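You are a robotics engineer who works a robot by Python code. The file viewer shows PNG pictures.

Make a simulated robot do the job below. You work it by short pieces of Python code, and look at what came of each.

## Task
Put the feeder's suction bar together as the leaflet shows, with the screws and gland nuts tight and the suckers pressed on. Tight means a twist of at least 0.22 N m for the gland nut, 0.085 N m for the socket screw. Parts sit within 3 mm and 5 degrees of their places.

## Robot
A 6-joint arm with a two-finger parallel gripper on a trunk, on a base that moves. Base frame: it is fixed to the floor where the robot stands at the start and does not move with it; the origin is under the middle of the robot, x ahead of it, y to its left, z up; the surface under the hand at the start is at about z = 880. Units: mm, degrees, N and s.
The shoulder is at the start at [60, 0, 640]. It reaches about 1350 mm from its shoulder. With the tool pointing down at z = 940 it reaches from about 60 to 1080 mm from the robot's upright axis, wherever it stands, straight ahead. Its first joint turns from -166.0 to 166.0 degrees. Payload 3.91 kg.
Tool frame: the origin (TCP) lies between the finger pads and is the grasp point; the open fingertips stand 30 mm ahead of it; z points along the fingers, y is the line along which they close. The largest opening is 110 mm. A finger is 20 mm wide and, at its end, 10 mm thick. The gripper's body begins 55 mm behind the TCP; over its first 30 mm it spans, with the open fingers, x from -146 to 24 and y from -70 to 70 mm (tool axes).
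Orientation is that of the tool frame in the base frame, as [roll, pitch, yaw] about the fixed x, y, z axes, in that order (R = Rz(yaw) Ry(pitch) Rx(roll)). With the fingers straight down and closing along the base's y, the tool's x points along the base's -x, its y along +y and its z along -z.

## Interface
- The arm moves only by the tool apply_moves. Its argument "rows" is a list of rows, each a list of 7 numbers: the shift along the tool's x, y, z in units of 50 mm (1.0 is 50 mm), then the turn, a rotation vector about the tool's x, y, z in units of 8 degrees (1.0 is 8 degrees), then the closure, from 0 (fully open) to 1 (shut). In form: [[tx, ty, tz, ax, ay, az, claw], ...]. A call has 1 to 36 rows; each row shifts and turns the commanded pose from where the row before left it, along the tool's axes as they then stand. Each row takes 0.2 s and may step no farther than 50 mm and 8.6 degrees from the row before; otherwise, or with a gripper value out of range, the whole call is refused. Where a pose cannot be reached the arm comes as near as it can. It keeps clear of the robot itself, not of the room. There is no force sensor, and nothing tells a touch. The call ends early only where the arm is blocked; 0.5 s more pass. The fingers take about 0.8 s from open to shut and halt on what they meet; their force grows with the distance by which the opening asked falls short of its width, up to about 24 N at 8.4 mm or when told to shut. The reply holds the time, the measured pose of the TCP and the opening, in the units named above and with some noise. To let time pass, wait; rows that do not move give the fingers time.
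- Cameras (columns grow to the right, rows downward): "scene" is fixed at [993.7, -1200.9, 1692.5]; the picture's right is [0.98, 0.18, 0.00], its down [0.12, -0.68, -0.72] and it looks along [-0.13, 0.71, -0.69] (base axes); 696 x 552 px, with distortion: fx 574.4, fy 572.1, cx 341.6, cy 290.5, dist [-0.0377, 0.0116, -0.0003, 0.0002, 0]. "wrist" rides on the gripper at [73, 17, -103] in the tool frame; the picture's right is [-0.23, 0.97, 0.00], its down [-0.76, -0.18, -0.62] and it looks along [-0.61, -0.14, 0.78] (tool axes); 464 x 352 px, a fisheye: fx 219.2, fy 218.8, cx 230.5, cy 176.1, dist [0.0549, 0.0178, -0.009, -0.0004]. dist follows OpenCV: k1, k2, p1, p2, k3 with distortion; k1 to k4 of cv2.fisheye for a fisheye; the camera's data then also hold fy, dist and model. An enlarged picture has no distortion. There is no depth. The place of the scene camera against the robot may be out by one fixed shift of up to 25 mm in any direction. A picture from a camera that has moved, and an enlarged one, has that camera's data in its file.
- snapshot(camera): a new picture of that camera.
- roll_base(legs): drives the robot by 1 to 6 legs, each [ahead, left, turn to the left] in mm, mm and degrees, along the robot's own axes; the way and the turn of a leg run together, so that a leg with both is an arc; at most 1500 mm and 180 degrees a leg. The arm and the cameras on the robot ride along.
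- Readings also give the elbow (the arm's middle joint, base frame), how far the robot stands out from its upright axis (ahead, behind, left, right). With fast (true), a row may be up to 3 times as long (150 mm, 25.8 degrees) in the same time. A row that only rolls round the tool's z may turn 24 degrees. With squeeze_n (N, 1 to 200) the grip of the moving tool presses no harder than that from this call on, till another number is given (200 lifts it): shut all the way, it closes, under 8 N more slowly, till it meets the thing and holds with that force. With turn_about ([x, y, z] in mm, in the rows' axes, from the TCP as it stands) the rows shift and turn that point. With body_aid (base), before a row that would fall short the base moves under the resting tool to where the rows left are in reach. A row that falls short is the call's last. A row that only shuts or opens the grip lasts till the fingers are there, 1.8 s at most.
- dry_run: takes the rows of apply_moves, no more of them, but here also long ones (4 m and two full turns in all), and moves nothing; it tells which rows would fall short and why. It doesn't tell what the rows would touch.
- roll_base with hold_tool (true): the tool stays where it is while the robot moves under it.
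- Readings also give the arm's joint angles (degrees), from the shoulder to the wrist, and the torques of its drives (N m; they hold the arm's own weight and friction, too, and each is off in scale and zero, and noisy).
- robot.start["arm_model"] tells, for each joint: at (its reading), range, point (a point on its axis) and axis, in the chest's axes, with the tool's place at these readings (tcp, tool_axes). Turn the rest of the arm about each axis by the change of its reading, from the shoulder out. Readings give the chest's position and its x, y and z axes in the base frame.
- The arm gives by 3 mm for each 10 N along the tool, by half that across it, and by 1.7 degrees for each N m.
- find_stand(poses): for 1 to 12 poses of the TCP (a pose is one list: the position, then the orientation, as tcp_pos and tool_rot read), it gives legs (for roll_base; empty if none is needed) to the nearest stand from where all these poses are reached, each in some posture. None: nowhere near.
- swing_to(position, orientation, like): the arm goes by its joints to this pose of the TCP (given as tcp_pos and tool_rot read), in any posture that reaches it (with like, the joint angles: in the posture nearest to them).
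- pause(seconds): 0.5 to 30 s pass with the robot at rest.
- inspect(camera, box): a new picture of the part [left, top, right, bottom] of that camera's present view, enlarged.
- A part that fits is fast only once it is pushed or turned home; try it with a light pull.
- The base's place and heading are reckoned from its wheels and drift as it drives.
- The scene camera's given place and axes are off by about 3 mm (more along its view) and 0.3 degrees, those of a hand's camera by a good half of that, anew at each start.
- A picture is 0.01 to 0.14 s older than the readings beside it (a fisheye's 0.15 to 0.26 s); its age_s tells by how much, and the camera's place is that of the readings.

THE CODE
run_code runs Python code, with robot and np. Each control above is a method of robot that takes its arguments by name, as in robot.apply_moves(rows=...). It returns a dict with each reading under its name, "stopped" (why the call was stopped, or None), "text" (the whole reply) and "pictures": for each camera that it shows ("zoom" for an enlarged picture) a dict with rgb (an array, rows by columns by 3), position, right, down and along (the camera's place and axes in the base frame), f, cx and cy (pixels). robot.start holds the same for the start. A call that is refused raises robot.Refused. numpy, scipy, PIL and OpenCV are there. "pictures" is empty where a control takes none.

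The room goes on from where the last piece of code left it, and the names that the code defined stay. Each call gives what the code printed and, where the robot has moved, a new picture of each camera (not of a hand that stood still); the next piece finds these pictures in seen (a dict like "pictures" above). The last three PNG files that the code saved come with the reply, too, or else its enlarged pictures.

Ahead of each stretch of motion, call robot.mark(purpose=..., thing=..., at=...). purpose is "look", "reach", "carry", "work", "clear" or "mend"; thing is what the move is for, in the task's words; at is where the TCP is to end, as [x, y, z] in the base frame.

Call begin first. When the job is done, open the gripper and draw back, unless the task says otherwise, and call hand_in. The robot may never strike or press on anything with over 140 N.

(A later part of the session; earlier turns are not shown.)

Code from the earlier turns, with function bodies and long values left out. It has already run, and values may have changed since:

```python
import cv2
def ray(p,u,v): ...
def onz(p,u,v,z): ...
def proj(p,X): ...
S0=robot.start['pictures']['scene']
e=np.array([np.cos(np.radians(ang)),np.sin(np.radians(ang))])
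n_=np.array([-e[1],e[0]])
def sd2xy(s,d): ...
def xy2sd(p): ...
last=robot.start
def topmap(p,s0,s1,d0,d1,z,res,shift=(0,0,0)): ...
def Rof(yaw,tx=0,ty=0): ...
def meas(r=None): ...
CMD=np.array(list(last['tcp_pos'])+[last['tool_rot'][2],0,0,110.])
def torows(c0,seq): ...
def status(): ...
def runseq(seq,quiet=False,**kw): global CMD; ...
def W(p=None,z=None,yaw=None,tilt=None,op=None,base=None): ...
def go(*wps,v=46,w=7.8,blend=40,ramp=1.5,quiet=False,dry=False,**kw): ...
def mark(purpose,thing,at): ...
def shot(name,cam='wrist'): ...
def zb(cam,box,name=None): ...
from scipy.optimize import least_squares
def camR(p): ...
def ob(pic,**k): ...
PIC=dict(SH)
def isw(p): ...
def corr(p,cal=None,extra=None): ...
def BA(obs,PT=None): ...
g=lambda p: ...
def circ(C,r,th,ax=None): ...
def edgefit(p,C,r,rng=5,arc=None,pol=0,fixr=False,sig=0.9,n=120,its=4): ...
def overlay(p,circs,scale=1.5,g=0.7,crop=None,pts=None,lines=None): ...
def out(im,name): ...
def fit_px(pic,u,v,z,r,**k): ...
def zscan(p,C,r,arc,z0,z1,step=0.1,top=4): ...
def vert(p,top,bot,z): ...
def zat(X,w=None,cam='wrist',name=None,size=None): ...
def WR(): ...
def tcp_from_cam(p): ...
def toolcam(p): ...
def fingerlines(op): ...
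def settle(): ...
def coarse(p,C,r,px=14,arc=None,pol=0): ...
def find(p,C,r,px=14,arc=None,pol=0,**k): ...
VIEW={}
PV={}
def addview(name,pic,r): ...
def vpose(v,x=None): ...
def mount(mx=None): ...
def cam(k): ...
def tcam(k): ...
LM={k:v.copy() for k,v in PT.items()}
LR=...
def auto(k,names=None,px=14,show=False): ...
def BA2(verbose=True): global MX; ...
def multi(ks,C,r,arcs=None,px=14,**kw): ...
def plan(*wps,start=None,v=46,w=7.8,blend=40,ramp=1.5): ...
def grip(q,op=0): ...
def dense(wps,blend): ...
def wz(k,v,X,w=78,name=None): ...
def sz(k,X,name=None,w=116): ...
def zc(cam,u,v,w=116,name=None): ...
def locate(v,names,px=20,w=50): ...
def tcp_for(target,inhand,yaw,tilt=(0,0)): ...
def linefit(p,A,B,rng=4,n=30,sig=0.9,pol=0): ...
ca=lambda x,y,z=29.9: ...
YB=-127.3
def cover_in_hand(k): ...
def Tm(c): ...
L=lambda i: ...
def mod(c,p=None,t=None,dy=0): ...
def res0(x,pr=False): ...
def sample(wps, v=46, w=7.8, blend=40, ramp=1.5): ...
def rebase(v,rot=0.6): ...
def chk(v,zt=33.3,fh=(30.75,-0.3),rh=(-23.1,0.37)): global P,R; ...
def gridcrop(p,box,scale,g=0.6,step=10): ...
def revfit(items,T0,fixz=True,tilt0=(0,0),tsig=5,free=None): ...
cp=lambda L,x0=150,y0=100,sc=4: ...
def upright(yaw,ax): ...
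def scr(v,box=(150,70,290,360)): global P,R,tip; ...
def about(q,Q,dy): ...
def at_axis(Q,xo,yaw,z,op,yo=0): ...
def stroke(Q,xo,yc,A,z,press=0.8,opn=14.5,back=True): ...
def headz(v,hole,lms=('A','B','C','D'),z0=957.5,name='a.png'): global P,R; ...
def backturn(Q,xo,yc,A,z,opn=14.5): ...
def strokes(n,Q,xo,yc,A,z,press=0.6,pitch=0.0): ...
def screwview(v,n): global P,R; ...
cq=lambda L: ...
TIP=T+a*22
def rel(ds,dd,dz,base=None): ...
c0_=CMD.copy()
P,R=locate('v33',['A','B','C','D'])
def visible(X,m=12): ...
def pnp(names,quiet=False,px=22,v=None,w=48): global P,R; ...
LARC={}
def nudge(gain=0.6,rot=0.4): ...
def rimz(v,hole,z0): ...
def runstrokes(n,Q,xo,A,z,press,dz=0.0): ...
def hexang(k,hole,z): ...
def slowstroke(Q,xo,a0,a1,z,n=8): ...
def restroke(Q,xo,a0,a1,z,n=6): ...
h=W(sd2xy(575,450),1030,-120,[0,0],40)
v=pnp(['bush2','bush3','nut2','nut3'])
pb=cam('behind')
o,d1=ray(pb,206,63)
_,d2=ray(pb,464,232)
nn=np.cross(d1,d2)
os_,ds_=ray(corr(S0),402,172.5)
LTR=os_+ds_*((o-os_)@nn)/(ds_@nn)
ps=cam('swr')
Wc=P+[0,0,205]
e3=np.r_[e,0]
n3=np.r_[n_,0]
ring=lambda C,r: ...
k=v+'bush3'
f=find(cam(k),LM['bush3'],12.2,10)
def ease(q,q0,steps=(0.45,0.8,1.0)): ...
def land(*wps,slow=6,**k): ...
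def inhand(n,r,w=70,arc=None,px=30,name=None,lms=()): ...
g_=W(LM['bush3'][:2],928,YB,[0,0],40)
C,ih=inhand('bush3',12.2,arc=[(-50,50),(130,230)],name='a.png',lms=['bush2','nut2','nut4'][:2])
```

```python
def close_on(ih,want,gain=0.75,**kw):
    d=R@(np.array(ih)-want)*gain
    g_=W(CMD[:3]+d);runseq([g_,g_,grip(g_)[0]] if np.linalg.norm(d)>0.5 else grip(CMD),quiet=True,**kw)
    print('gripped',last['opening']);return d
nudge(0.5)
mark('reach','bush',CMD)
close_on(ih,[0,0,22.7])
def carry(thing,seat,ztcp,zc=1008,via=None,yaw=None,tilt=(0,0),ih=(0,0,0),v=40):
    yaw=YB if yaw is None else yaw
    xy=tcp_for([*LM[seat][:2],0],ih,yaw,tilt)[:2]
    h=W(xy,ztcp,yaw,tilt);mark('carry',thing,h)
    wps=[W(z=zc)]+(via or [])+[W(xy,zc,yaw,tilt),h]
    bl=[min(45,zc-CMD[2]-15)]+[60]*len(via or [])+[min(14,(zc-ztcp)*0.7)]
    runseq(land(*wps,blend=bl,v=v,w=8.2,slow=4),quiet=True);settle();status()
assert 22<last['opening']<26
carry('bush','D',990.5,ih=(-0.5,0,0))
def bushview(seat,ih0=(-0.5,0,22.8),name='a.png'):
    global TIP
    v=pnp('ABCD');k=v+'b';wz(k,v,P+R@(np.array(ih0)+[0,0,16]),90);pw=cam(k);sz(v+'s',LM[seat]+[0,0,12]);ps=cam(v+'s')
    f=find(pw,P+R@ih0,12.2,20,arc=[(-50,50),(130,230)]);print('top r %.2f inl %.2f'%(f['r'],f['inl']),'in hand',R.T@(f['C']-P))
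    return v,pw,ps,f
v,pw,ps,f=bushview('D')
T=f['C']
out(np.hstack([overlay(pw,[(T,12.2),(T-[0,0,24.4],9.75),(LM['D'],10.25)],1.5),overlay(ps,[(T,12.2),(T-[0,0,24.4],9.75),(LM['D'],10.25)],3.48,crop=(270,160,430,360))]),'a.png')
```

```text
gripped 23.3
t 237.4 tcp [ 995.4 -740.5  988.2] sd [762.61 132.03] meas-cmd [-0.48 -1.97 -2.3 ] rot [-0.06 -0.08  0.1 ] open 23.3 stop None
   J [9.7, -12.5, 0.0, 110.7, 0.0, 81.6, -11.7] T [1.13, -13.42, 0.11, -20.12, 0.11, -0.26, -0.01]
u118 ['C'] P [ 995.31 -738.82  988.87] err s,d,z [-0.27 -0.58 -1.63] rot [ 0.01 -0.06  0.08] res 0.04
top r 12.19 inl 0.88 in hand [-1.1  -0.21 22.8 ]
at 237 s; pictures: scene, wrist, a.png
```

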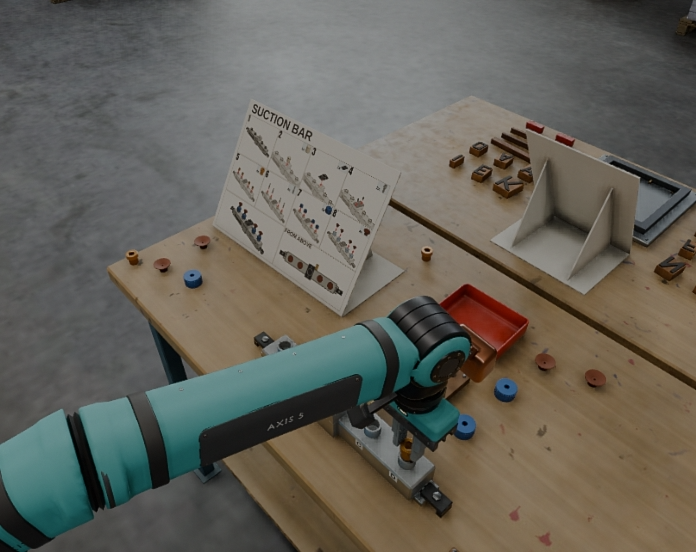

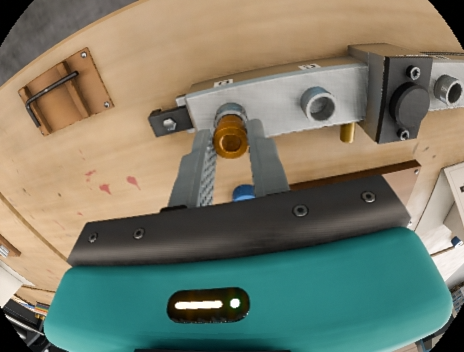

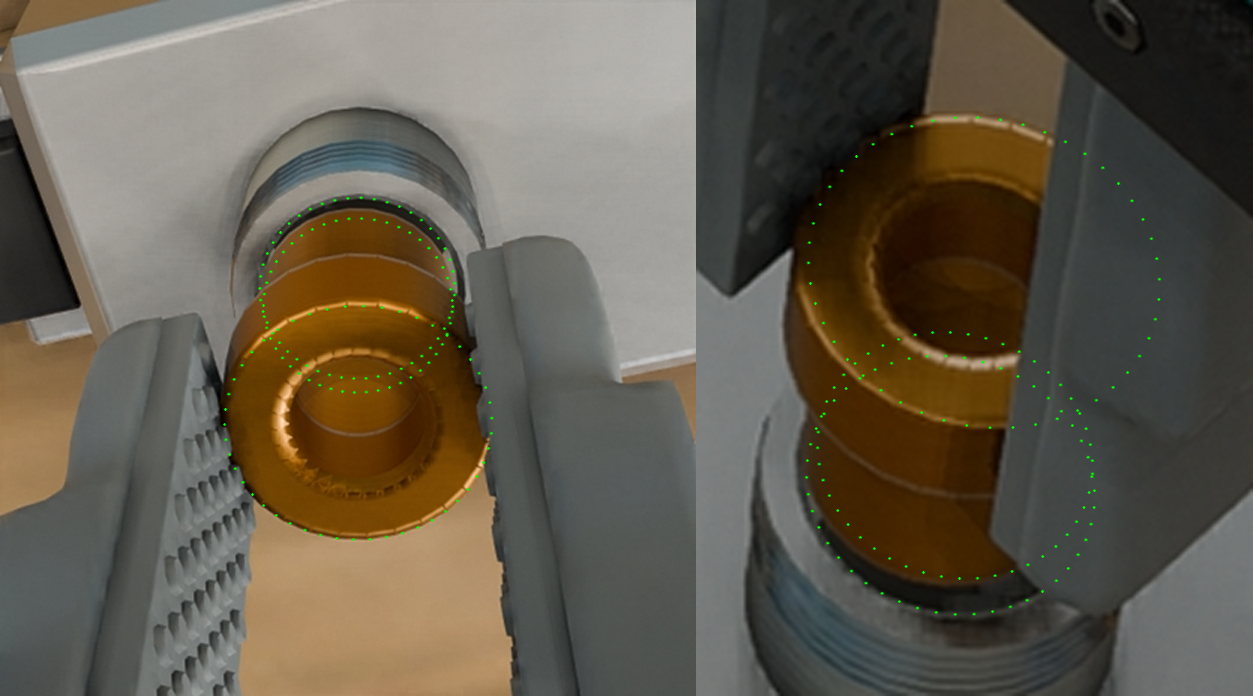

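```python
pp=cam('u117_bush3');f0=find(pp,C,12.2,4,arc=[(-50,50),(130,230)]);T0=f0['C']
for h_ in (23.5,24.4,25):
    f1=find(pp,T0-[0,0,h_],10,8,arc=(-75,75));print(h_,f1['C']-T0,f1['r'],f1['inl'])
f1=find(pp,T0-[0,0,9],12.5,6,arc=(-60,60),fixr=True);print('collar',f1['C']-T0)
f1=find(pp,T0-[0,0,0.8],6.3,8);print('bore',f1['C']-T0,f1['r'],f1['inl'])
pq=cam('s_bush23');print(zscan(pq,LM['bush3'],10.1,(-30,30),875,890))
def align(v,pw,ps,seatC,seatr,parts,C0,warc=(-75,75),extra=()):
    """parts: (height under C, r, wrist arc, scene arc); solves the hand's shift and the part's centre"""
    ob=[]
    fs=find(pw,seatC,seatr,8,arc=warc,fixr=True) if seatC is not None else None
    if fs: ob.append(('w',None,fs['uv'],fs['inl']))
    for h_,r,aw,as_ in parts:
        for key,p_,a_ in (('w',pw,aw),('s',ps,as_)):
            if a_ is None: continue
            f=find(p_,C0-[0,0,h_],r,9 if key=='w' else 6,arc=a_,fixr=True)
            if f and f['inl']>0.5: ob.append((key,h_,f['uv'],f['inl']))
            else: print('  skip',key,h_,f and f['inl'])
    lm=VIEW[v].get('obs',[]);x0=VIEW[v]['x'].copy()
    def f_(x):
        VIEW[v]['x']=x[:6];pw_=dict(pw);c=cam(v+'b');o=[]
        for key,h_,uv,_ in ob:
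            X=seatC if h_ is None else x[6:]-[0,0,h_]
            o.append((proj(c if key=='w' else ps,X)[0]-uv)/(0.8 if key=='w' else 0.5))
        for k,n,uv in lm:o.append((proj(cam(k),LM[n])[0]-uv)/0.8)
        return np.concatenate(o+[x[:3]/0.8,x[3:6]/0.08,(x[6:]-C0)/3])
    s=least_squares(f_,np.r_[x0,C0],loss='soft_l1');VIEW[v]['x']=s.x[:6]
    global P,R
    P,R=vpose(v);C=s.x[6:]
    print('  res',np.round(s.fun[:2*len(ob)],1),[(o[0],o[1],round(o[3],2)) for o in ob]);print('  C',C,'in hand',R.T@(C-P),'hand err',P-CMD[:3])
    return C
```

```text
23.5 [ -0.72  -0.68 -23.5 ] 10.019349256729486 0.8
24.4 [ -0.37  -0.4  -24.4 ] 10.078477902592608 0.8
25 [ -0.14  -0.21 -25.  ] 10.117907865852121 0.8
collar [-0.4  -0.42 -9.  ]
bore [-0.32 -0.31 -0.8 ] 6.2150842430117725 0.9083333333333333
[(875.4, 7.7), (878.6, 23.9), (880.1, 29.5), (881.7, 10.7)]
at 237 s; pictures: none, as the robot has not moved
```

```python
BUSH=[(0,12.2,[(-50,50),(130,230)],[(-110,10),(150,230)]),(25.2,10.12,(-65,65),(-70,25))]
Cb=align(v,pw,ps,LM['D'],10.25,BUSH,T)
print(xy2sd(Cb)-xy2sd(LM['D']),Cb[2]-25.5-LM['D'][2])
pw=cam(v+'b')
out(np.hstack([overlay(pw,[(Cb,12.2),(Cb-[0,0,25.2],10.12),(LM['D'],10.25)],1.5),overlay(ps,[(Cb,12.2),(Cb-[0,0,25.2],10.12),(LM['D'],10.25)],3.48,crop=(270,160,430,360))]),'a.png')
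```

```text
res [ -0.7  -0.3   1.   -6.4  -0.1   1.2  -5.8   4.4   0.1 -10.8] [('w', None, np.float64(0.56)), ('w', 0, np.float64(0.88)), ('s', 0, np.float64(0.61)), ('w', 25.2, np.float64(0.56)), ('s', 25.2, np.float64(0.74))]
  C [ 995.16 -739.84  968.52] in hand [ 0.05  0.18 22.11] hand err [-0.58 -1.39  0.12]
[ 0.23 -1.98] 5.270678852308379
at 237 s; pictures: a.png
```

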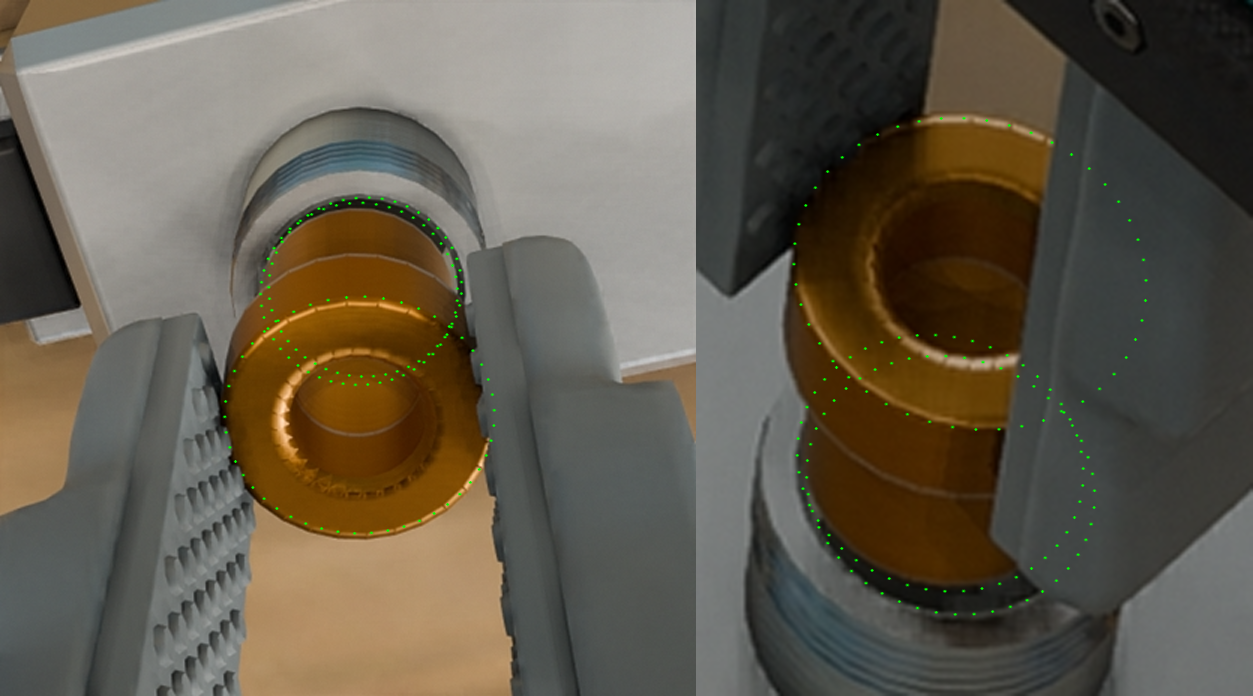

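```python
LM['shF']=np.r_[LM['hF'][:2],954.1];LM['shR']=np.r_[LM['hR'][:2],954.1];LR['shF']=LR['shR']=(4.8,0);LARC['shF']=LARC['shR']=(80,280)
print('seat foot',zscan(cam('u110C'),LM['C'],13.5,(-50,50),917,924),zscan(cam('w31B'),LM['B'],13.5,(-50,50),917,924))
for k,n in [('u110C','C'),('w31B','B'),('s_CD','D')]:
    f=find(cam(k),np.r_[LM[n][:2],920.6],13.5,3,arc=(-70,70));print(k,f['C']-LM[n],f['r'],f['inl'])
def align(v,ps,seats,parts,C0,pxw=9,pxs=6):
    """seats: (centre, r, arc) seen in the wrist close-up; parts: (height under C, r, wrist arc, scene arc)"""
    global P,R
    pw=cam(v+'b');ob=[]
    for X,r,a_ in seats:
        f=find(pw,X,r,8,arc=a_,fixr=True)
        if f and f['inl']>0.6: ob.append(('w',X,f['uv'],f['inl']))
        else: print('  skip seat',f and f['inl'])
    for h_,r,aw,as_ in parts:
        for key,p_,a_ in (('w',pw,aw),('s',ps,as_)):
            if a_ is None: continue
            f=find(p_,C0-[0,0,h_],r,pxw if key=='w' else pxs,arc=a_,fixr=True)
            if f and f['inl']>0.55: ob.append((key,h_,f['uv'],f['inl']))
            else: print('  skip',key,h_,f and f['inl'])
    lm=VIEW[v].get('obs',[])
    def f_(x):
        VIEW[v]['x']=x[:6];c=cam(v+'b');o=[]
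        for key,h_,uv,_ in ob:
            X=h_ if np.ndim(h_) else x[6:]-[0,0,h_]
            o.append((proj(c if key=='w' else ps,X)[0]-uv)/(0.8 if key=='w' else 0.5))
        for k,n,uv in lm:o.append((proj(cam(k),LM[n])[0]-uv)/0.8)
        return np.concatenate(o+[x[:3]/0.8,x[3:6]/0.08,(x[6:]-C0)/3])
    s=least_squares(f_,np.r_[VIEW[v]['x'],C0],loss='soft_l1');VIEW[v]['x']=s.x[:6]
    P,R=vpose(v);C=s.x[6:]
    print('  res',np.round(s.fun[:2*len(ob)+2*len(lm)],1),[(o[0],'seat' if np.ndim(o[1]) else o[1],float(round(o[3],2))) for o in ob]);print('  C',C,'in hand',R.T@(C-P),'hand err',P-CMD[:3])
    return C
ALL=['A','B','C','D','shF','shR']
v=pnp(ALL);wz(v+'b',v,P+R@[0,0,39],90)
BUSH=[(0,12.2,[(-50,50),(130,230)],[(-110,10),(150,230)]),(0.4,6.2,(-180,180),[(-100,30),(150,260)])]
foot=lambda n:(np.r_[LM[n][:2],920.6],13.5,(-65,65))
Cb=align(v,ps,[foot('D')],BUSH,P+R@[-1,0,22.8])
print(xy2sd(Cb)-xy2sd(LM['D']),Cb[2]-25.5-LM['D'][2])
def showb(v,ps,Cb,seat,name='a.png'):
    cs=[(Cb,12.2),(Cb-[0,0,24.9],10.1),(LM[seat],10.25),foot(seat)[:2]];u,w=proj(ps,LM[seat]+[0,0,12])[0]
    a=overlay(cam(v+'b'),cs,1.5);b=overlay(ps,cs,3.48,crop=(round(u)-80,round(w)-100,round(u)+80,round(w)+100));out(np.hstack([a,cv2.resize(b,(557,696))]),name)
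showb(v,ps,Cb,'D')
```

```text
seat foot [(917.3, 21.1), (918.5, 82.9), (920.6, 87.8), (921.5, 40.3)] [(920.8, 101.4), (922.3, 20.8)]
u110C [ -0.08  -0.01 -17.14] 13.41013126384657 0.8695652173913043
w31B [ -0.01   0.08 -17.14] 13.52726072331245 0.9782608695652174
s_CD [  0.02  -0.12 -17.15] 13.411772430799896 0.9565217391304348
u119 ['C', 'shF', 'shR'] P [ 995.31 -739.03  989.19] err s,d,z [-0.15 -0.75 -1.31] rot [ 0.01 -0.07  0.06] res 1.29
  skip w 0.4 0.39166666666666666
  res [-0.4  0.2 -0.3 -3.4 -0.2  0.   2.4 -2.3  0.9  1.3 -0.1 -0.7 -0.3  0.3] [('w', 'seat', 0.93), ('w', 0, 0.83), ('s', 0, 0.61), ('s', 0.4, 0.71)]
  C [ 995.15 -739.26  967.84] in hand [ 0.09  0.07 21.33] hand err [-0.65 -0.74 -1.33]
[-0.13 -1.53] 4.597966914255039
at 237 s; pictures: a.png
```

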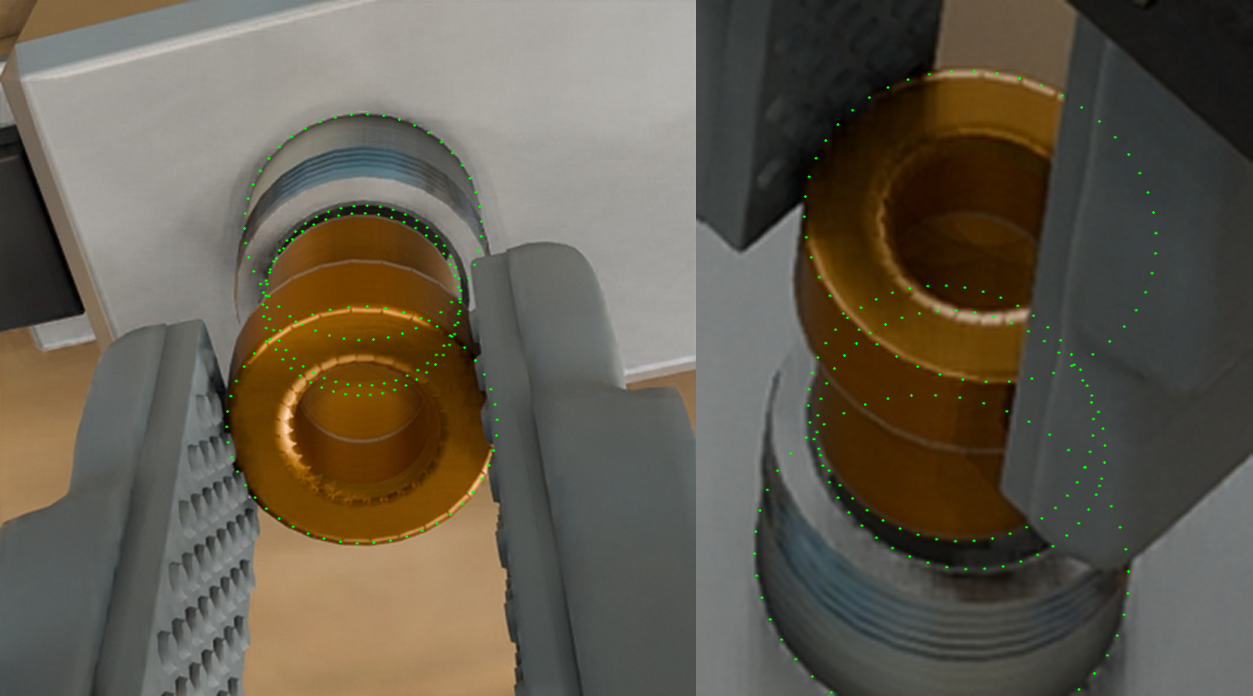

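```python
def insert(thing,ds,dd,dz,v=6,pre=1.0):
    global c0_
    c0_=CMD.copy();t=rel(ds,dd,-dz);mark('work',thing,t)
    seq=np.vstack([rel(ds,dd,-pre*0.5)[None],plan(t,start=rel(ds,dd,-pre*0.5),v=v,ramp=2)])
    runseq(seq,quiet=True);settle();status()
CMD[:3]=P
insert('bush',0.1,0.7,23.5)
v=pnp(ALL);wz(v+'b',v,P+R@[0,0,30],90);sz(v+'s',LM['D']+[0,0,12]);ps=cam(v+'s');pw=cam(v+'b')
print('bush top',zscan(pw,LM['D'],12.2,(150,210),942,960),zscan(ps,LM['D'],12.2,(150,220),942,960))
showb(v,ps,np.r_[LM['D'][:2],947.5],'D')
```

```text
t 239.6 tcp [ 995.9 -738.6  969.3] sd [761.85 133.85] meas-cmd [0.16 0.17 3.63] rot [ 0.16 -0.12  0.1 ] open 23.3 stop None
   J [9.7, -12.3, 0.0, 112.7, 0.0, 79.3, -11.7] T [1.79, -11.18, 0.39, -16.27, -0.12, 0.12, -0.07]
u120 ['C', 'shF', 'shR'] P [ 995.81 -738.3   968.92] err s,d,z [-0.24  0.41  3.25] rot [ 0.14 -0.15  0.01] res 1.00
bush top [(946.1, 87.6), (947.3, 110.9), (957.1, 4.8), (958.5, 4.4)] [(946.4, 55.9), (947.9, 19.7), (955.7, 13.4), (957.9, 12.0)]
at 240 s; pictures: scene, wrist, a.png
```

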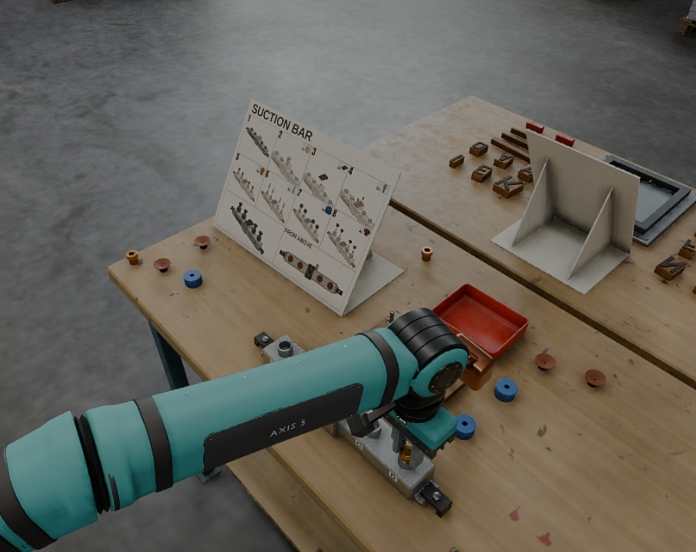

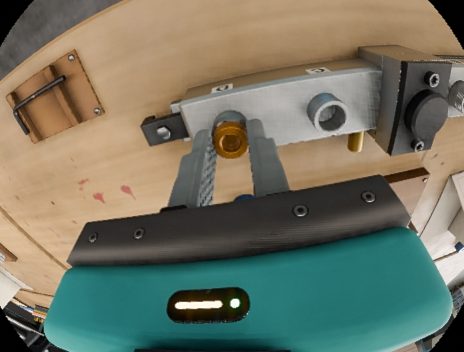

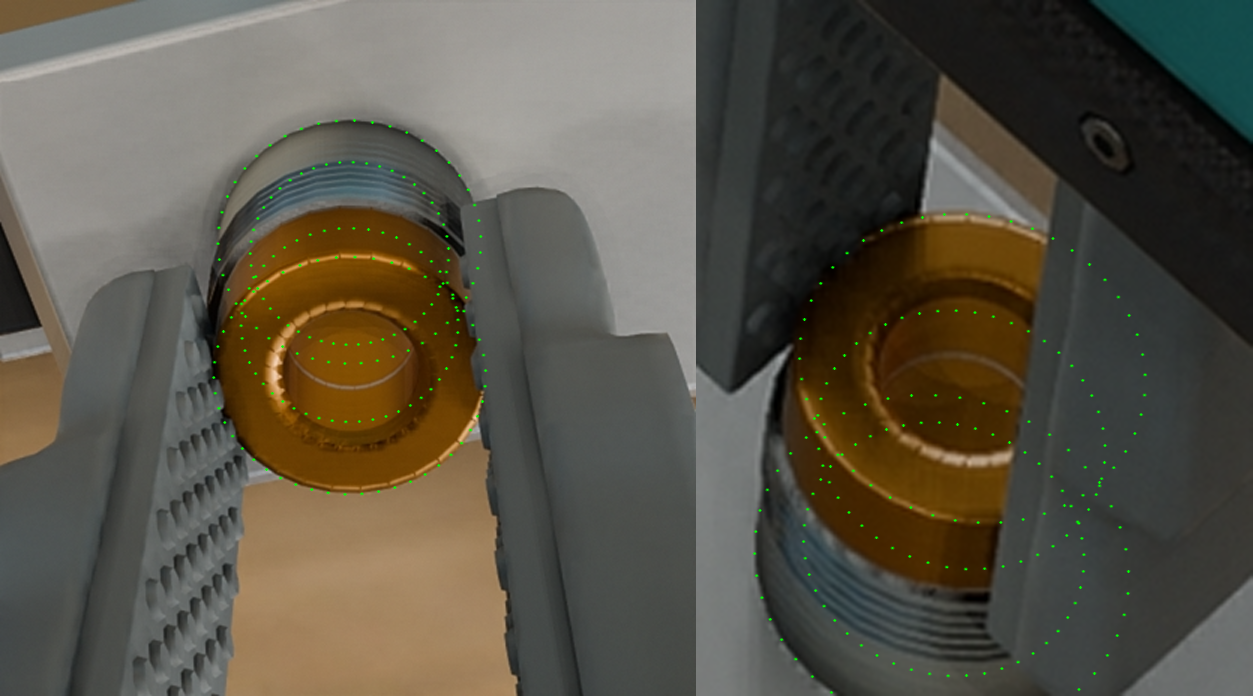

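```python
from scipy.spatial import cKDTree
ps=corr(S0)
def X3(s,d,z): return np.r_[sd2xy(s,d),z]
for uv in [(526,130),(640,178)]: print('stand2 top',xy2sd(onz(ps,*uv,1145)))
for uv in [(490,240),(585,293),(630,252)]: print('stand2 base',xy2sd(onz(ps,*uv,882)))
def quad(a,b,c,d,n=30):
    a,b,c,d=map(np.array,(a,b,c,d));u=np.linspace(0,1,n)
    return np.array([(a*(1-i)+b*i)*(1-j)+(d*(1-i)+c*i)*j for i in u for j in u])
tl=onz(ps,250,99,1145);print(xy2sd(tl))
OB={'leaf':np.vstack([quad(X3(34,258,880),X3(445,291,880),LTR,tl,45),quad(X3(358,284,880),X3(352,466,880),X3(350,405,1090),X3(350,405,1090),15),quad(X3(121,265,880),X3(107,447,880),X3(110,386,1090),X3(110,386,1090),15)])}
a_,b_=onz(ps,526,130,1145),onz(ps,640,178,1145)
OB['stand2']=quad(a_,b_,b_+np.r_[150*n_,-265],a_+np.r_[150*n_,-265])
OB['bench']=np.vstack([quad(X3(-4,15,880),X3(1235,15,880),X3(1235,625,880),X3(-4,625,880),70),quad(X3(-4,15,880),X3(1235,15,880),X3(1235,15,840),X3(-4,15,840),60),quad(X3(-4,15,880),X3(-4,1250,880),X3(-4,1250,840),X3(-4,15,840),60)])
OB['tray']=quad(X3(565,405,912),X3(722,405,912),X3(722,530,912),X3(565,530,912),12)
OB['stems']=np.array([X3(s,329,z) for s in (540,590,640,690) for z in (900,920,940)])
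OB['bar']=np.vstack([quad(X3(594,96,960),X3(639,96,960),X3(639,171,960),X3(594,171,960),6),[np.r_[LM[k][:2],948] for k in 'ABCD']])
TREE={k:cKDTree(v) for k,v in OB.items()}
def boxpts(x0,x1,y0,y1,z0,z1,st=14):
    g=lambda a,b:np.linspace(a,b,max(2,int(abs(b-a)/st)+1))
    return np.array([[x,y,z] for x in g(x0,x1) for y in g(y0,y1) for z in g(z0,z1) if x in(x0,x1) or y in(y0,y1) or z in(z0,z1)])
HAND=np.vstack([boxpts(-146,24,-70,70,-85,-55),boxpts(-150,-60,-45,45,-170,-85),boxpts(-45,45,-70,70,-125,-85),boxpts(50,100,-5,42,-135,-85),boxpts(-45,45,-45,45,-170,-125)])
BASE=np.array(last['robot x, y, heading'],float)
def armpts(q,base):
    R_=Rof(*q[3:6]);Wc=q[:3]-205*R_.apply([0,0,1]);h=np.radians(base[2]);S=np.r_[base[:2]+60*np.array([np.cos(h),np.sin(h)]),640]
    dv=Wc-S;r=np.linalg.norm(dv[:2]);u=np.r_[dv[:2]/r,0];D=np.linalg.norm(dv)
    c=(D*D+595**2-549**2)/(2*D*595);el=np.arctan2(dv[2],r)+np.arccos(np.clip(c,-1,1))
    E=S+595*(np.cos(el)*u+[0,0,np.sin(el)]);return S,E,Wc,R_,D
def clear(seq,base=None,pr=True):
    base=BASE if base is None else base;res={}
    for i,q in enumerate(seq):
        S,E,Wc,R_,D=armpts(q,base);op=max(q[6],30)
        parts={'hand':(R_.apply(HAND)+q[:3],0),'fingers':(R_.apply(np.vstack([boxpts(-10,10,s*op/2,s*(op/2+10),10,30,10) for s in(-1,1)]+[boxpts(-10,10,s*op/2,s*(op/2+20),-55,10,10) for s in(-1,1)]))+q[:3],0),
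               'fore':(np.linspace(E,Wc,25),np.linspace(60,48,25)),'elbow':(E[None],80),'upper':(np.linspace(S,E,25),65)}
        for pn,(X,r) in parts.items():
            for on,T in TREE.items():
                d=(T.query(X)[0]-r).min()
                if d<res.get((pn,on),(1e9,))[0]: res[(pn,on)]=(round(float(d)),i)
    o={k:v for k,v in res.items() if v[0]<60}
    if pr: print(len(seq),'rows',o)
    return o
T2=20*n_;Y2=-37.5
def tipat(X,yaw,tilt,op,xo=0): return np.r_[tcp_for(X,[xo,0,30],yaw,tilt),yaw,tilt,op]
g2=tipat(np.r_[LM['bush2'][:2],899.5],Y2,T2,40)
st=W(z=969,op=40)
path=[W(z=1010,base=st),W(sd2xy(720,330),1015,-100,0.2*T2,40),W(sd2xy(640,530),1000,Y2,T2,40),W(g2[:2],985,base=g2),g2]
seq=plan(*path,start=st,blend=[20,90,70,35],w=8.3);clear(seq)
```

```text
stand2 top [496.54 735.73]
stand2 top [734.05 741.51]
stand2 base [493.2 700. ]
stand2 base [731.93 705.54]
stand2 base [729.24 900.34]
[ 20.13 407.59]
19 rows {('hand', 'leaf'): (37, 14), ('fingers', 'bench'): (16, 18), ('fingers', 'tray'): (53, 14), ('fingers', 'stems'): (44, 6), ('fingers', 'bar'): (21, 0), ('fore', 'leaf'): (45, 17)}
at 240 s; pictures: none, as the robot has not moved
```

```python
CMD[:3]+=[0,0.3,1.0]
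mark('clear','bush',W(z=1010))
runseq(grip(W(z=CMD[2]+1.5),40),quiet=True)
mark('reach','bush',g2)
seq=land(*path,blend=[20,90,70,35],w=8.3,v=42);clear(seq)
print(robot.dry_run(rows=torows(CMD,seq))['text'])
runseq(seq,quiet=True);settle();status()
C,ih=inhand('bush2',12.2,arc=[(-50,50),(130,230)],name='a.png',lms=[])
sz('sb2',LM['bush2'],'b.png')
```

```text
22 rows {('hand', 'leaf'): (38, 15), ('fingers', 'bench'): (16, 21), ('fingers', 'tray'): (52, 14), ('fingers', 'stems'): (45, 6), ('fingers', 'bar'): (20, 0), ('fore', 'leaf'): (45, 18)}
every row is in reach
t 246.0 tcp [ 997.  -221.6  929.9] sd [448.   544.68] meas-cmd [-0.18  0.77  2.21] rot [ 0.06  0.08 -0.  ] open 40.1 stop None
   J [-11.6, 29.1, 0.0, 66.6, 19.9, 81.1, -82.9] T [1.45, -53.22, 0.33, -19.64, 0.63, -0.2, -0.02]
u121 [] P [ 997.83 -221.34  929.41] err s,d,z [-0.11  1.22  1.72] rot [ 0.08 -0.01  0.05] res 0.00
bush2 r 12.24 inl 0.62 vs map [ 0.06 -1.04  0.  ] in hand [-0.63  2.03 25.92]
at 246 s; pictures: scene, wrist, a.png, b.png
```

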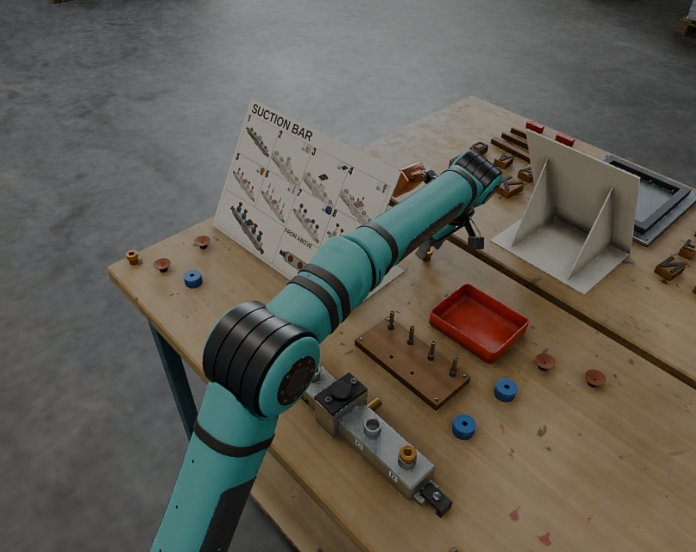

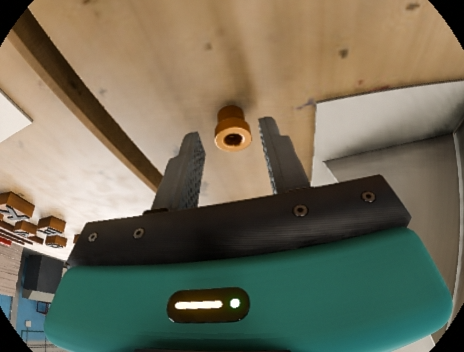

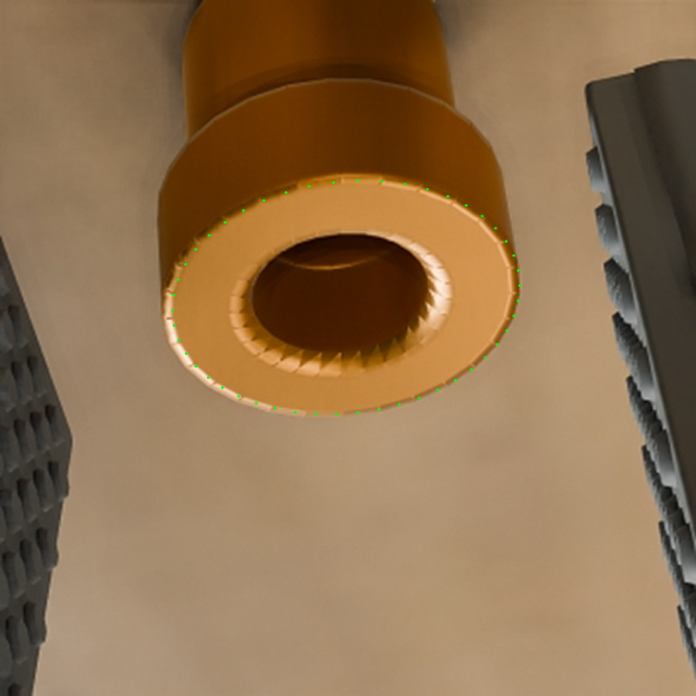

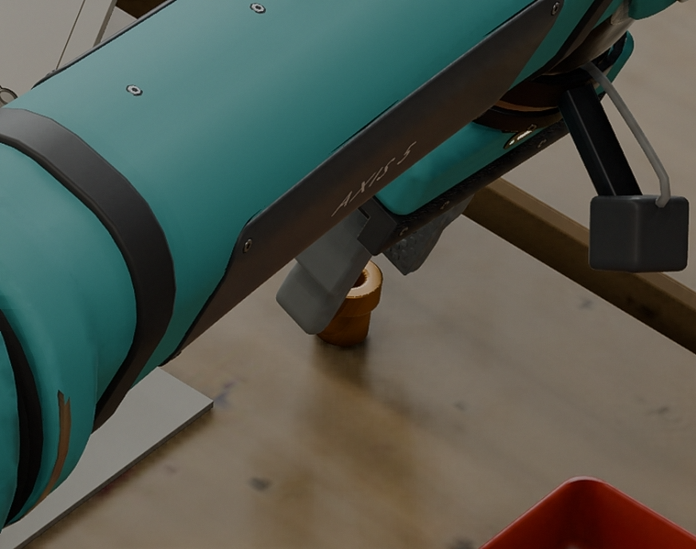

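```python
nudge(0.5)
mark('reach','bush',CMD)
close_on(ih,[-2.2,0,23.9],0.8)
assert 22<last['opening']<26
IH=np.array([-2.1,0,24.2]);T3=20*e
h=np.r_[tcp_for([*LM['C'][:2],968.5],IH,YB,T3),YB,T3,0]
mid=about(W(sd2xy(690,330),1012),sd2xy(690,330),-55)
path=[W(z=992),W(sd2xy(630,530),1005),mid,W(h[:2],1008,base=h),h]
seq=land(*path,blend=[35,70,80,12],w=8.3,v=42,slow=4);clear(seq)
mark('carry','bush',h)
runseq(seq,quiet=True);settle();status()
v=pnp(ALL);wz(v+'b',v,P+R@IH-[0,0,22],100);sz(v+'s',LM['C']+[0,0,12]);ps=cam(v+'s')
Cb=align(v,ps,[foot('C')],[(0,12.2,[(-50,50),(130,230)],None),(24.9,10.1,(-60,60),(-80,30))],P+R@IH,pxw=8,pxs=4)
print(xy2sd(Cb)-xy2sd(LM['C']),Cb[2]-25.5-LM['C'][2]);showb(v,ps,Cb,'C')
```

```text
gripped 23.3
21 rows {('hand', 'leaf'): (35, 4), ('fingers', 'bench'): (28, 0), ('fingers', 'tray'): (57, 4), ('fingers', 'stems'): (40, 12), ('fingers', 'bar'): (21, 20), ('fore', 'leaf'): (46, 0)}
t 252.7 tcp [ 932.1 -702.9  988.9] sd [689.51 123.33] meas-cmd [ 0.36 -0.77 -1.62] rot [-0.07 -0.1  -0.06] open 23.3 stop None
   J [1.4, -21.2, 0.0, 118.8, 1.2, 62.3, -3.7] T [1.44, -5.38, 0.33, -20.89, 0.1, -0.89, -0.01]
u122 ['B', 'shF', 'shR'] P [ 932.89 -703.18  989.25] err s,d,z [ 1.55 -0.14 -1.27] rot [-0.    0.01 -0.04] res 1.39
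  res [ 1.   1.  -0.8 -1.6  0.4  1.3 -0.1 -0.3  0.7  0.9 -0.2 -0.3 -0.3 -0.5] [('w', 'seat', 0.84), ('w', 0, 0.83), ('w', 24.9, 0.85), ('s', 24.9, 0.75)]
  C [ 938.71 -695.62  967.67] in hand [-1.5  -0.09 23.43] hand err [ 1.15 -0.94 -1.36]
[ 1.58 -0.85] 4.427093363829613
at 253 s; pictures: scene, wrist, a.png
```

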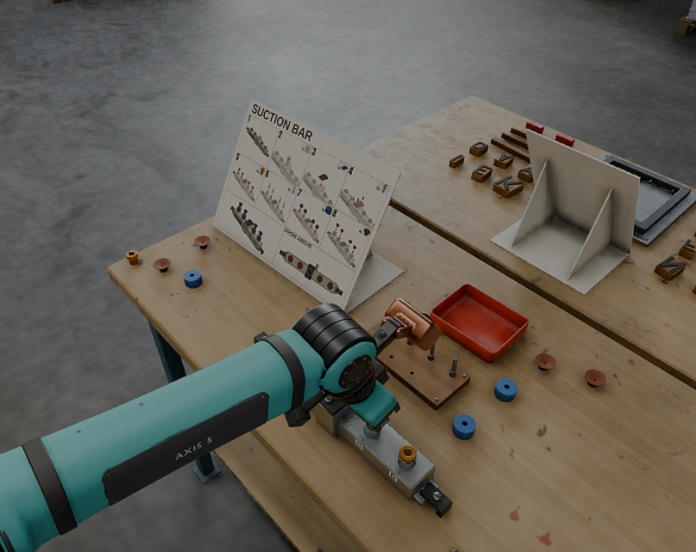

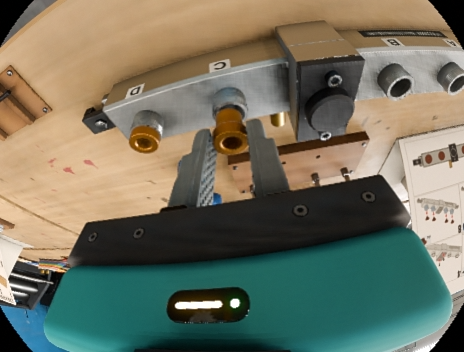

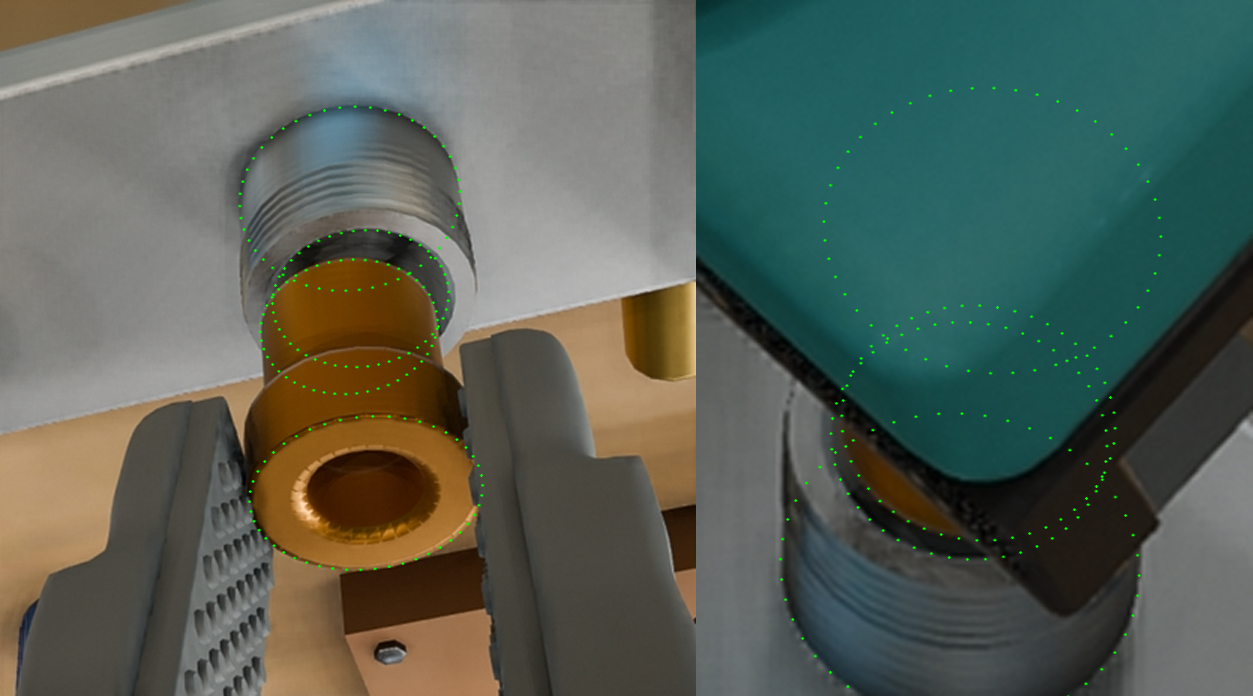

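```python
CMD[:3]=P
insert('bush',-1.35,0.7,23.5)
def seated(seat,z=947.2):
    v=pnp(ALL);wz(v+'b',v,np.r_[LM[seat][:2],z-8],90);sz(v+'s',LM[seat]+[0,0,12]);ps=cam(v+'s');pw=cam(v+'b')
    print('top',zscan(pw,LM[seat],12.2,(150,210),942,960,top=3));showb(v,ps,np.r_[LM[seat][:2],z],seat)
seated('C')
```

```text
t 254.9 tcp [ 934.  -701.4  968.2] sd [690.1  125.68] meas-cmd [1.75 0.29 2.53] rot [ 0.38 -0.32 -0.12] open 23.3 stop None
   J [1.1, -21.1, 0.0, 121.0, 1.0, 59.6, -3.3] T [0.43, -3.57, 0.23, -14.2, 0.38, 1.04, 0.01]
u123 ['B', 'shF', 'shR'] P [ 931.84 -701.88  968.77] err s,d,z [-0.21 -0.41  3.1 ] rot [ 0.39 -0.3  -0.13] res 0.97
top [(943.6, 66.9), (947.3, 55.9), (956.7, 125.6)]
at 255 s; pictures: scene, wrist, a.png
```

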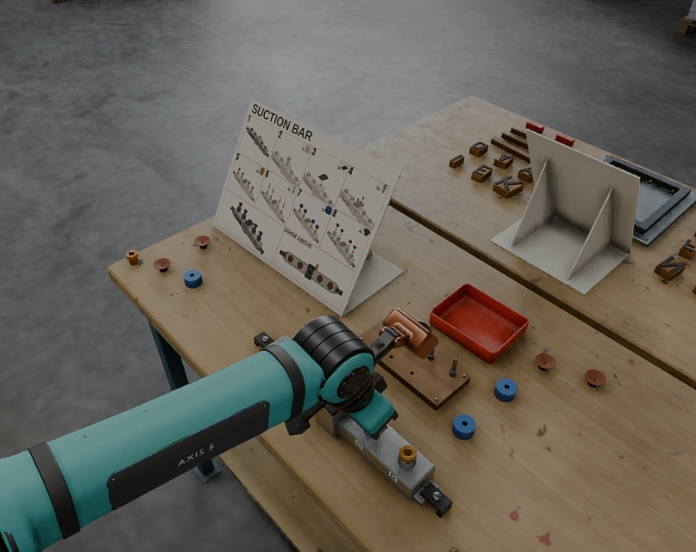

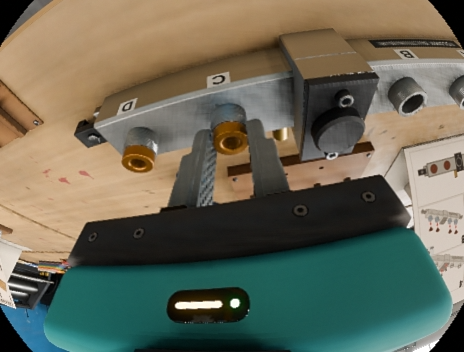

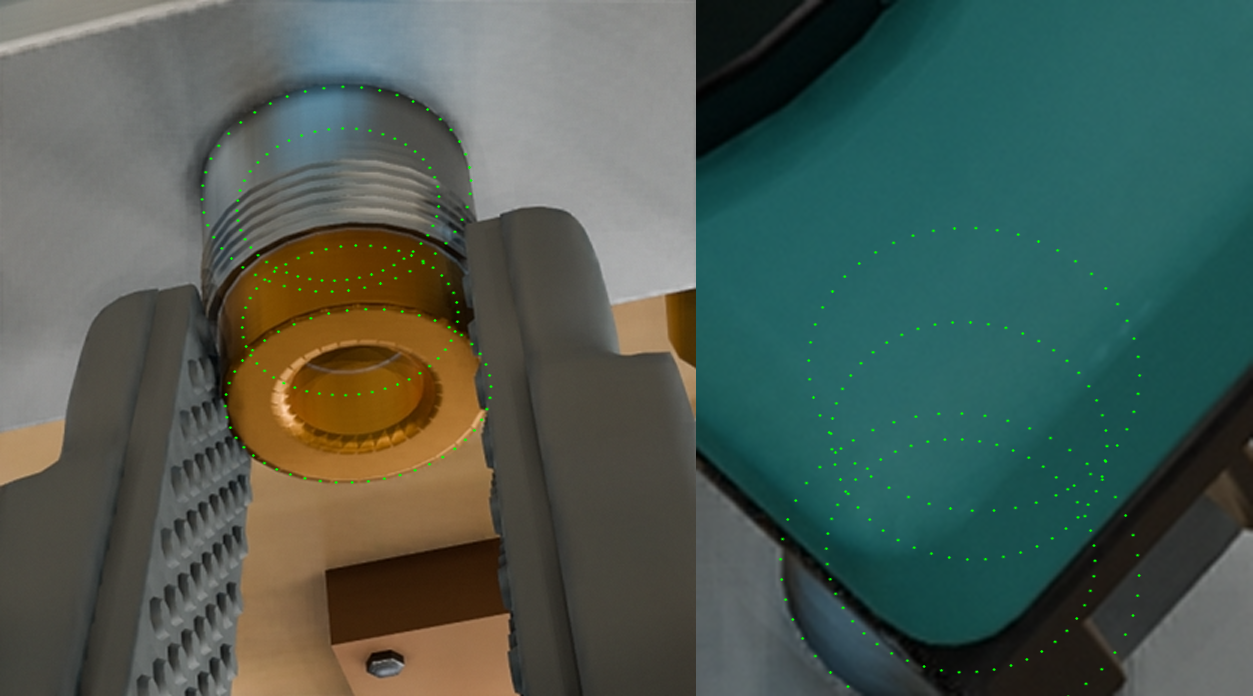

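```python
CMD[:3]+=[-0.2,-0.2,1.0]
mark('clear','bush',W(z=1010))
runseq(grip(W(z=CMD[2]+1.5),38),quiet=True)
g_=W(LM['bush1'][:2],928,YB,[0,0],40);g_[6]=38
mark('reach','bush',g_)
seq=land(W(z=1012),W(g_[:2],1000,base=g_),g_,blend=[14,50],v=47);clear(seq)
runseq(seq,quiet=True);settle();status()
C,ih=inhand('bush1',12.2,arc=[(-50,50),(130,230)],name='a.png',lms=['nut1'],px=45)
```

```text
20 rows {('fingers', 'bench'): (18, 19), ('fingers', 'bar'): (17, 0)}
t 260.9 tcp [ 365.8 -342.2  926.2] sd [20.65 64.75] meas-cmd [-0.59  1.64 -1.8 ] rot [-0.04 -0.22 -0.  ] open 38.3 stop None
   J [-60.9, 15.9, 0.0, 85.5, -0.3, 78.6, 59.0] T [1.27, -41.04, 0.23, -19.92, -0.07, -0.27, 0.0]
u124 [] P [ 365.92 -342.31  926.42] err s,d,z [-1.3   0.93 -1.58] rot [-0.07 -0.27  0.03] res 0.00
bush1 r 12.15 inl 0.79 vs map [ 1.14 -1.2   0.  ] in hand [ 1.24 -2.83 21.16]
at 261 s; pictures: scene, wrist, a.png
```

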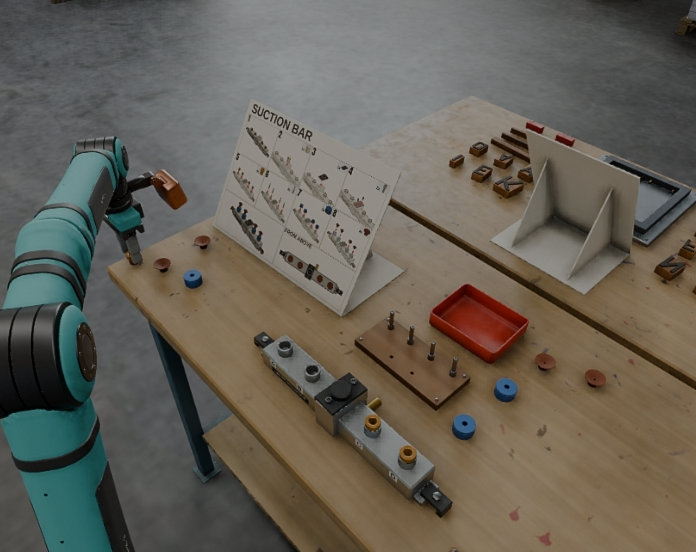

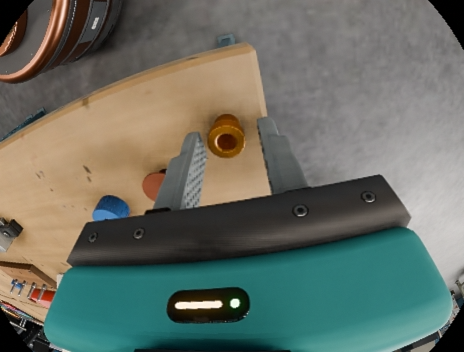

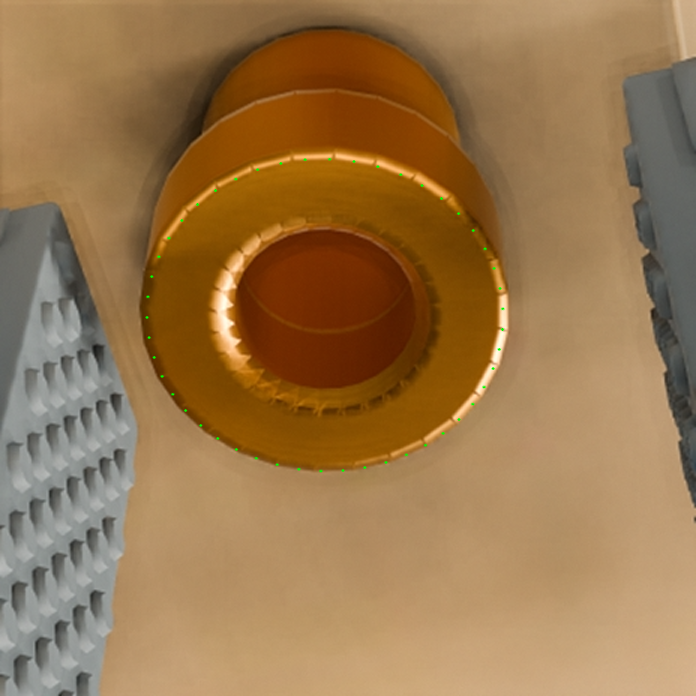

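```python
nudge(0.5)
mark('reach','bush',CMD)
close_on(ih,[0.3,0,22.2],0.85)
assert 22<last['opening']<26
carry('bush','B',990.5,ih=(0,0,0),v=44)
def bushalign(seat,IH=(0,0,22.4)):
    global v,ps
    v=pnp(ALL);wz(v+'b',v,P+R@IH-[0,0,18],95);sz(v+'s',LM[seat]+[0,0,12]);ps=cam(v+'s');pw=cam(v+'b')
    f=find(pw,P+R@IH,12.2,25,arc=[(-50,50),(130,230)]);print('top r %.2f inl %.2f'%(f['r'],f['inl']),R.T@(f['C']-P))
    Cb=align(v,ps,[foot(seat)],[(0,12.2,[(-50,50),(130,230)],[(-110,10),(150,230)]),(24.9,10.1,(-55,55),(-75,20))],f['C'],pxw=3,pxs=4)
    off=xy2sd(Cb)-xy2sd(LM[seat]);print(off,Cb[2]-25.5-LM[seat][2]);showb(v,ps,Cb,seat);return Cb,off
Cb,off=bushalign('B')
```

```text
gripped 24.0
t 267.2 tcp [ 821.8 -608.9  990. ] sd [544.77 130.76] meas-cmd [-1.38 -1.93 -0.5 ] rot [ 0.16 -0.12 -0.  ] open 24.0 stop None
   J [-17.0, -12.1, 0.0, 110.3, 0.0, 81.5, 15.1] T [1.12, -13.63, 0.32, -20.18, 0.03, -0.27, -0.02]
u125 ['A', 'shF', 'shR'] P [ 821.82 -609.    989.86] err s,d,z [ 0.16 -2.44 -0.64] rot [ 0.22 -0.13 -0.13] res 1.00
top r 12.20 inl 0.95 [ 0.54 -0.23 22.4 ]
  res [-0.1  0.2  0.3 -0.6  1.9 -0.1 -0.5  0.1 -0.6 -0.3 -0.   0.1  0.7 -0.6 -0.6  0.8] [('w', 'seat', 1.0), ('w', 0, 0.94), ('s', 0, 0.61), ('w', 24.9, 0.78), ('s', 24.9, 0.87)]
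  C [ 821.04 -610.04  968.85] in hand [ 1.4 -0.  21. ] hand err [-1.35 -2.04 -0.64]
[ 0.17 -3.74] 5.614485355480838
at 267 s; pictures: scene, wrist, a.png
```

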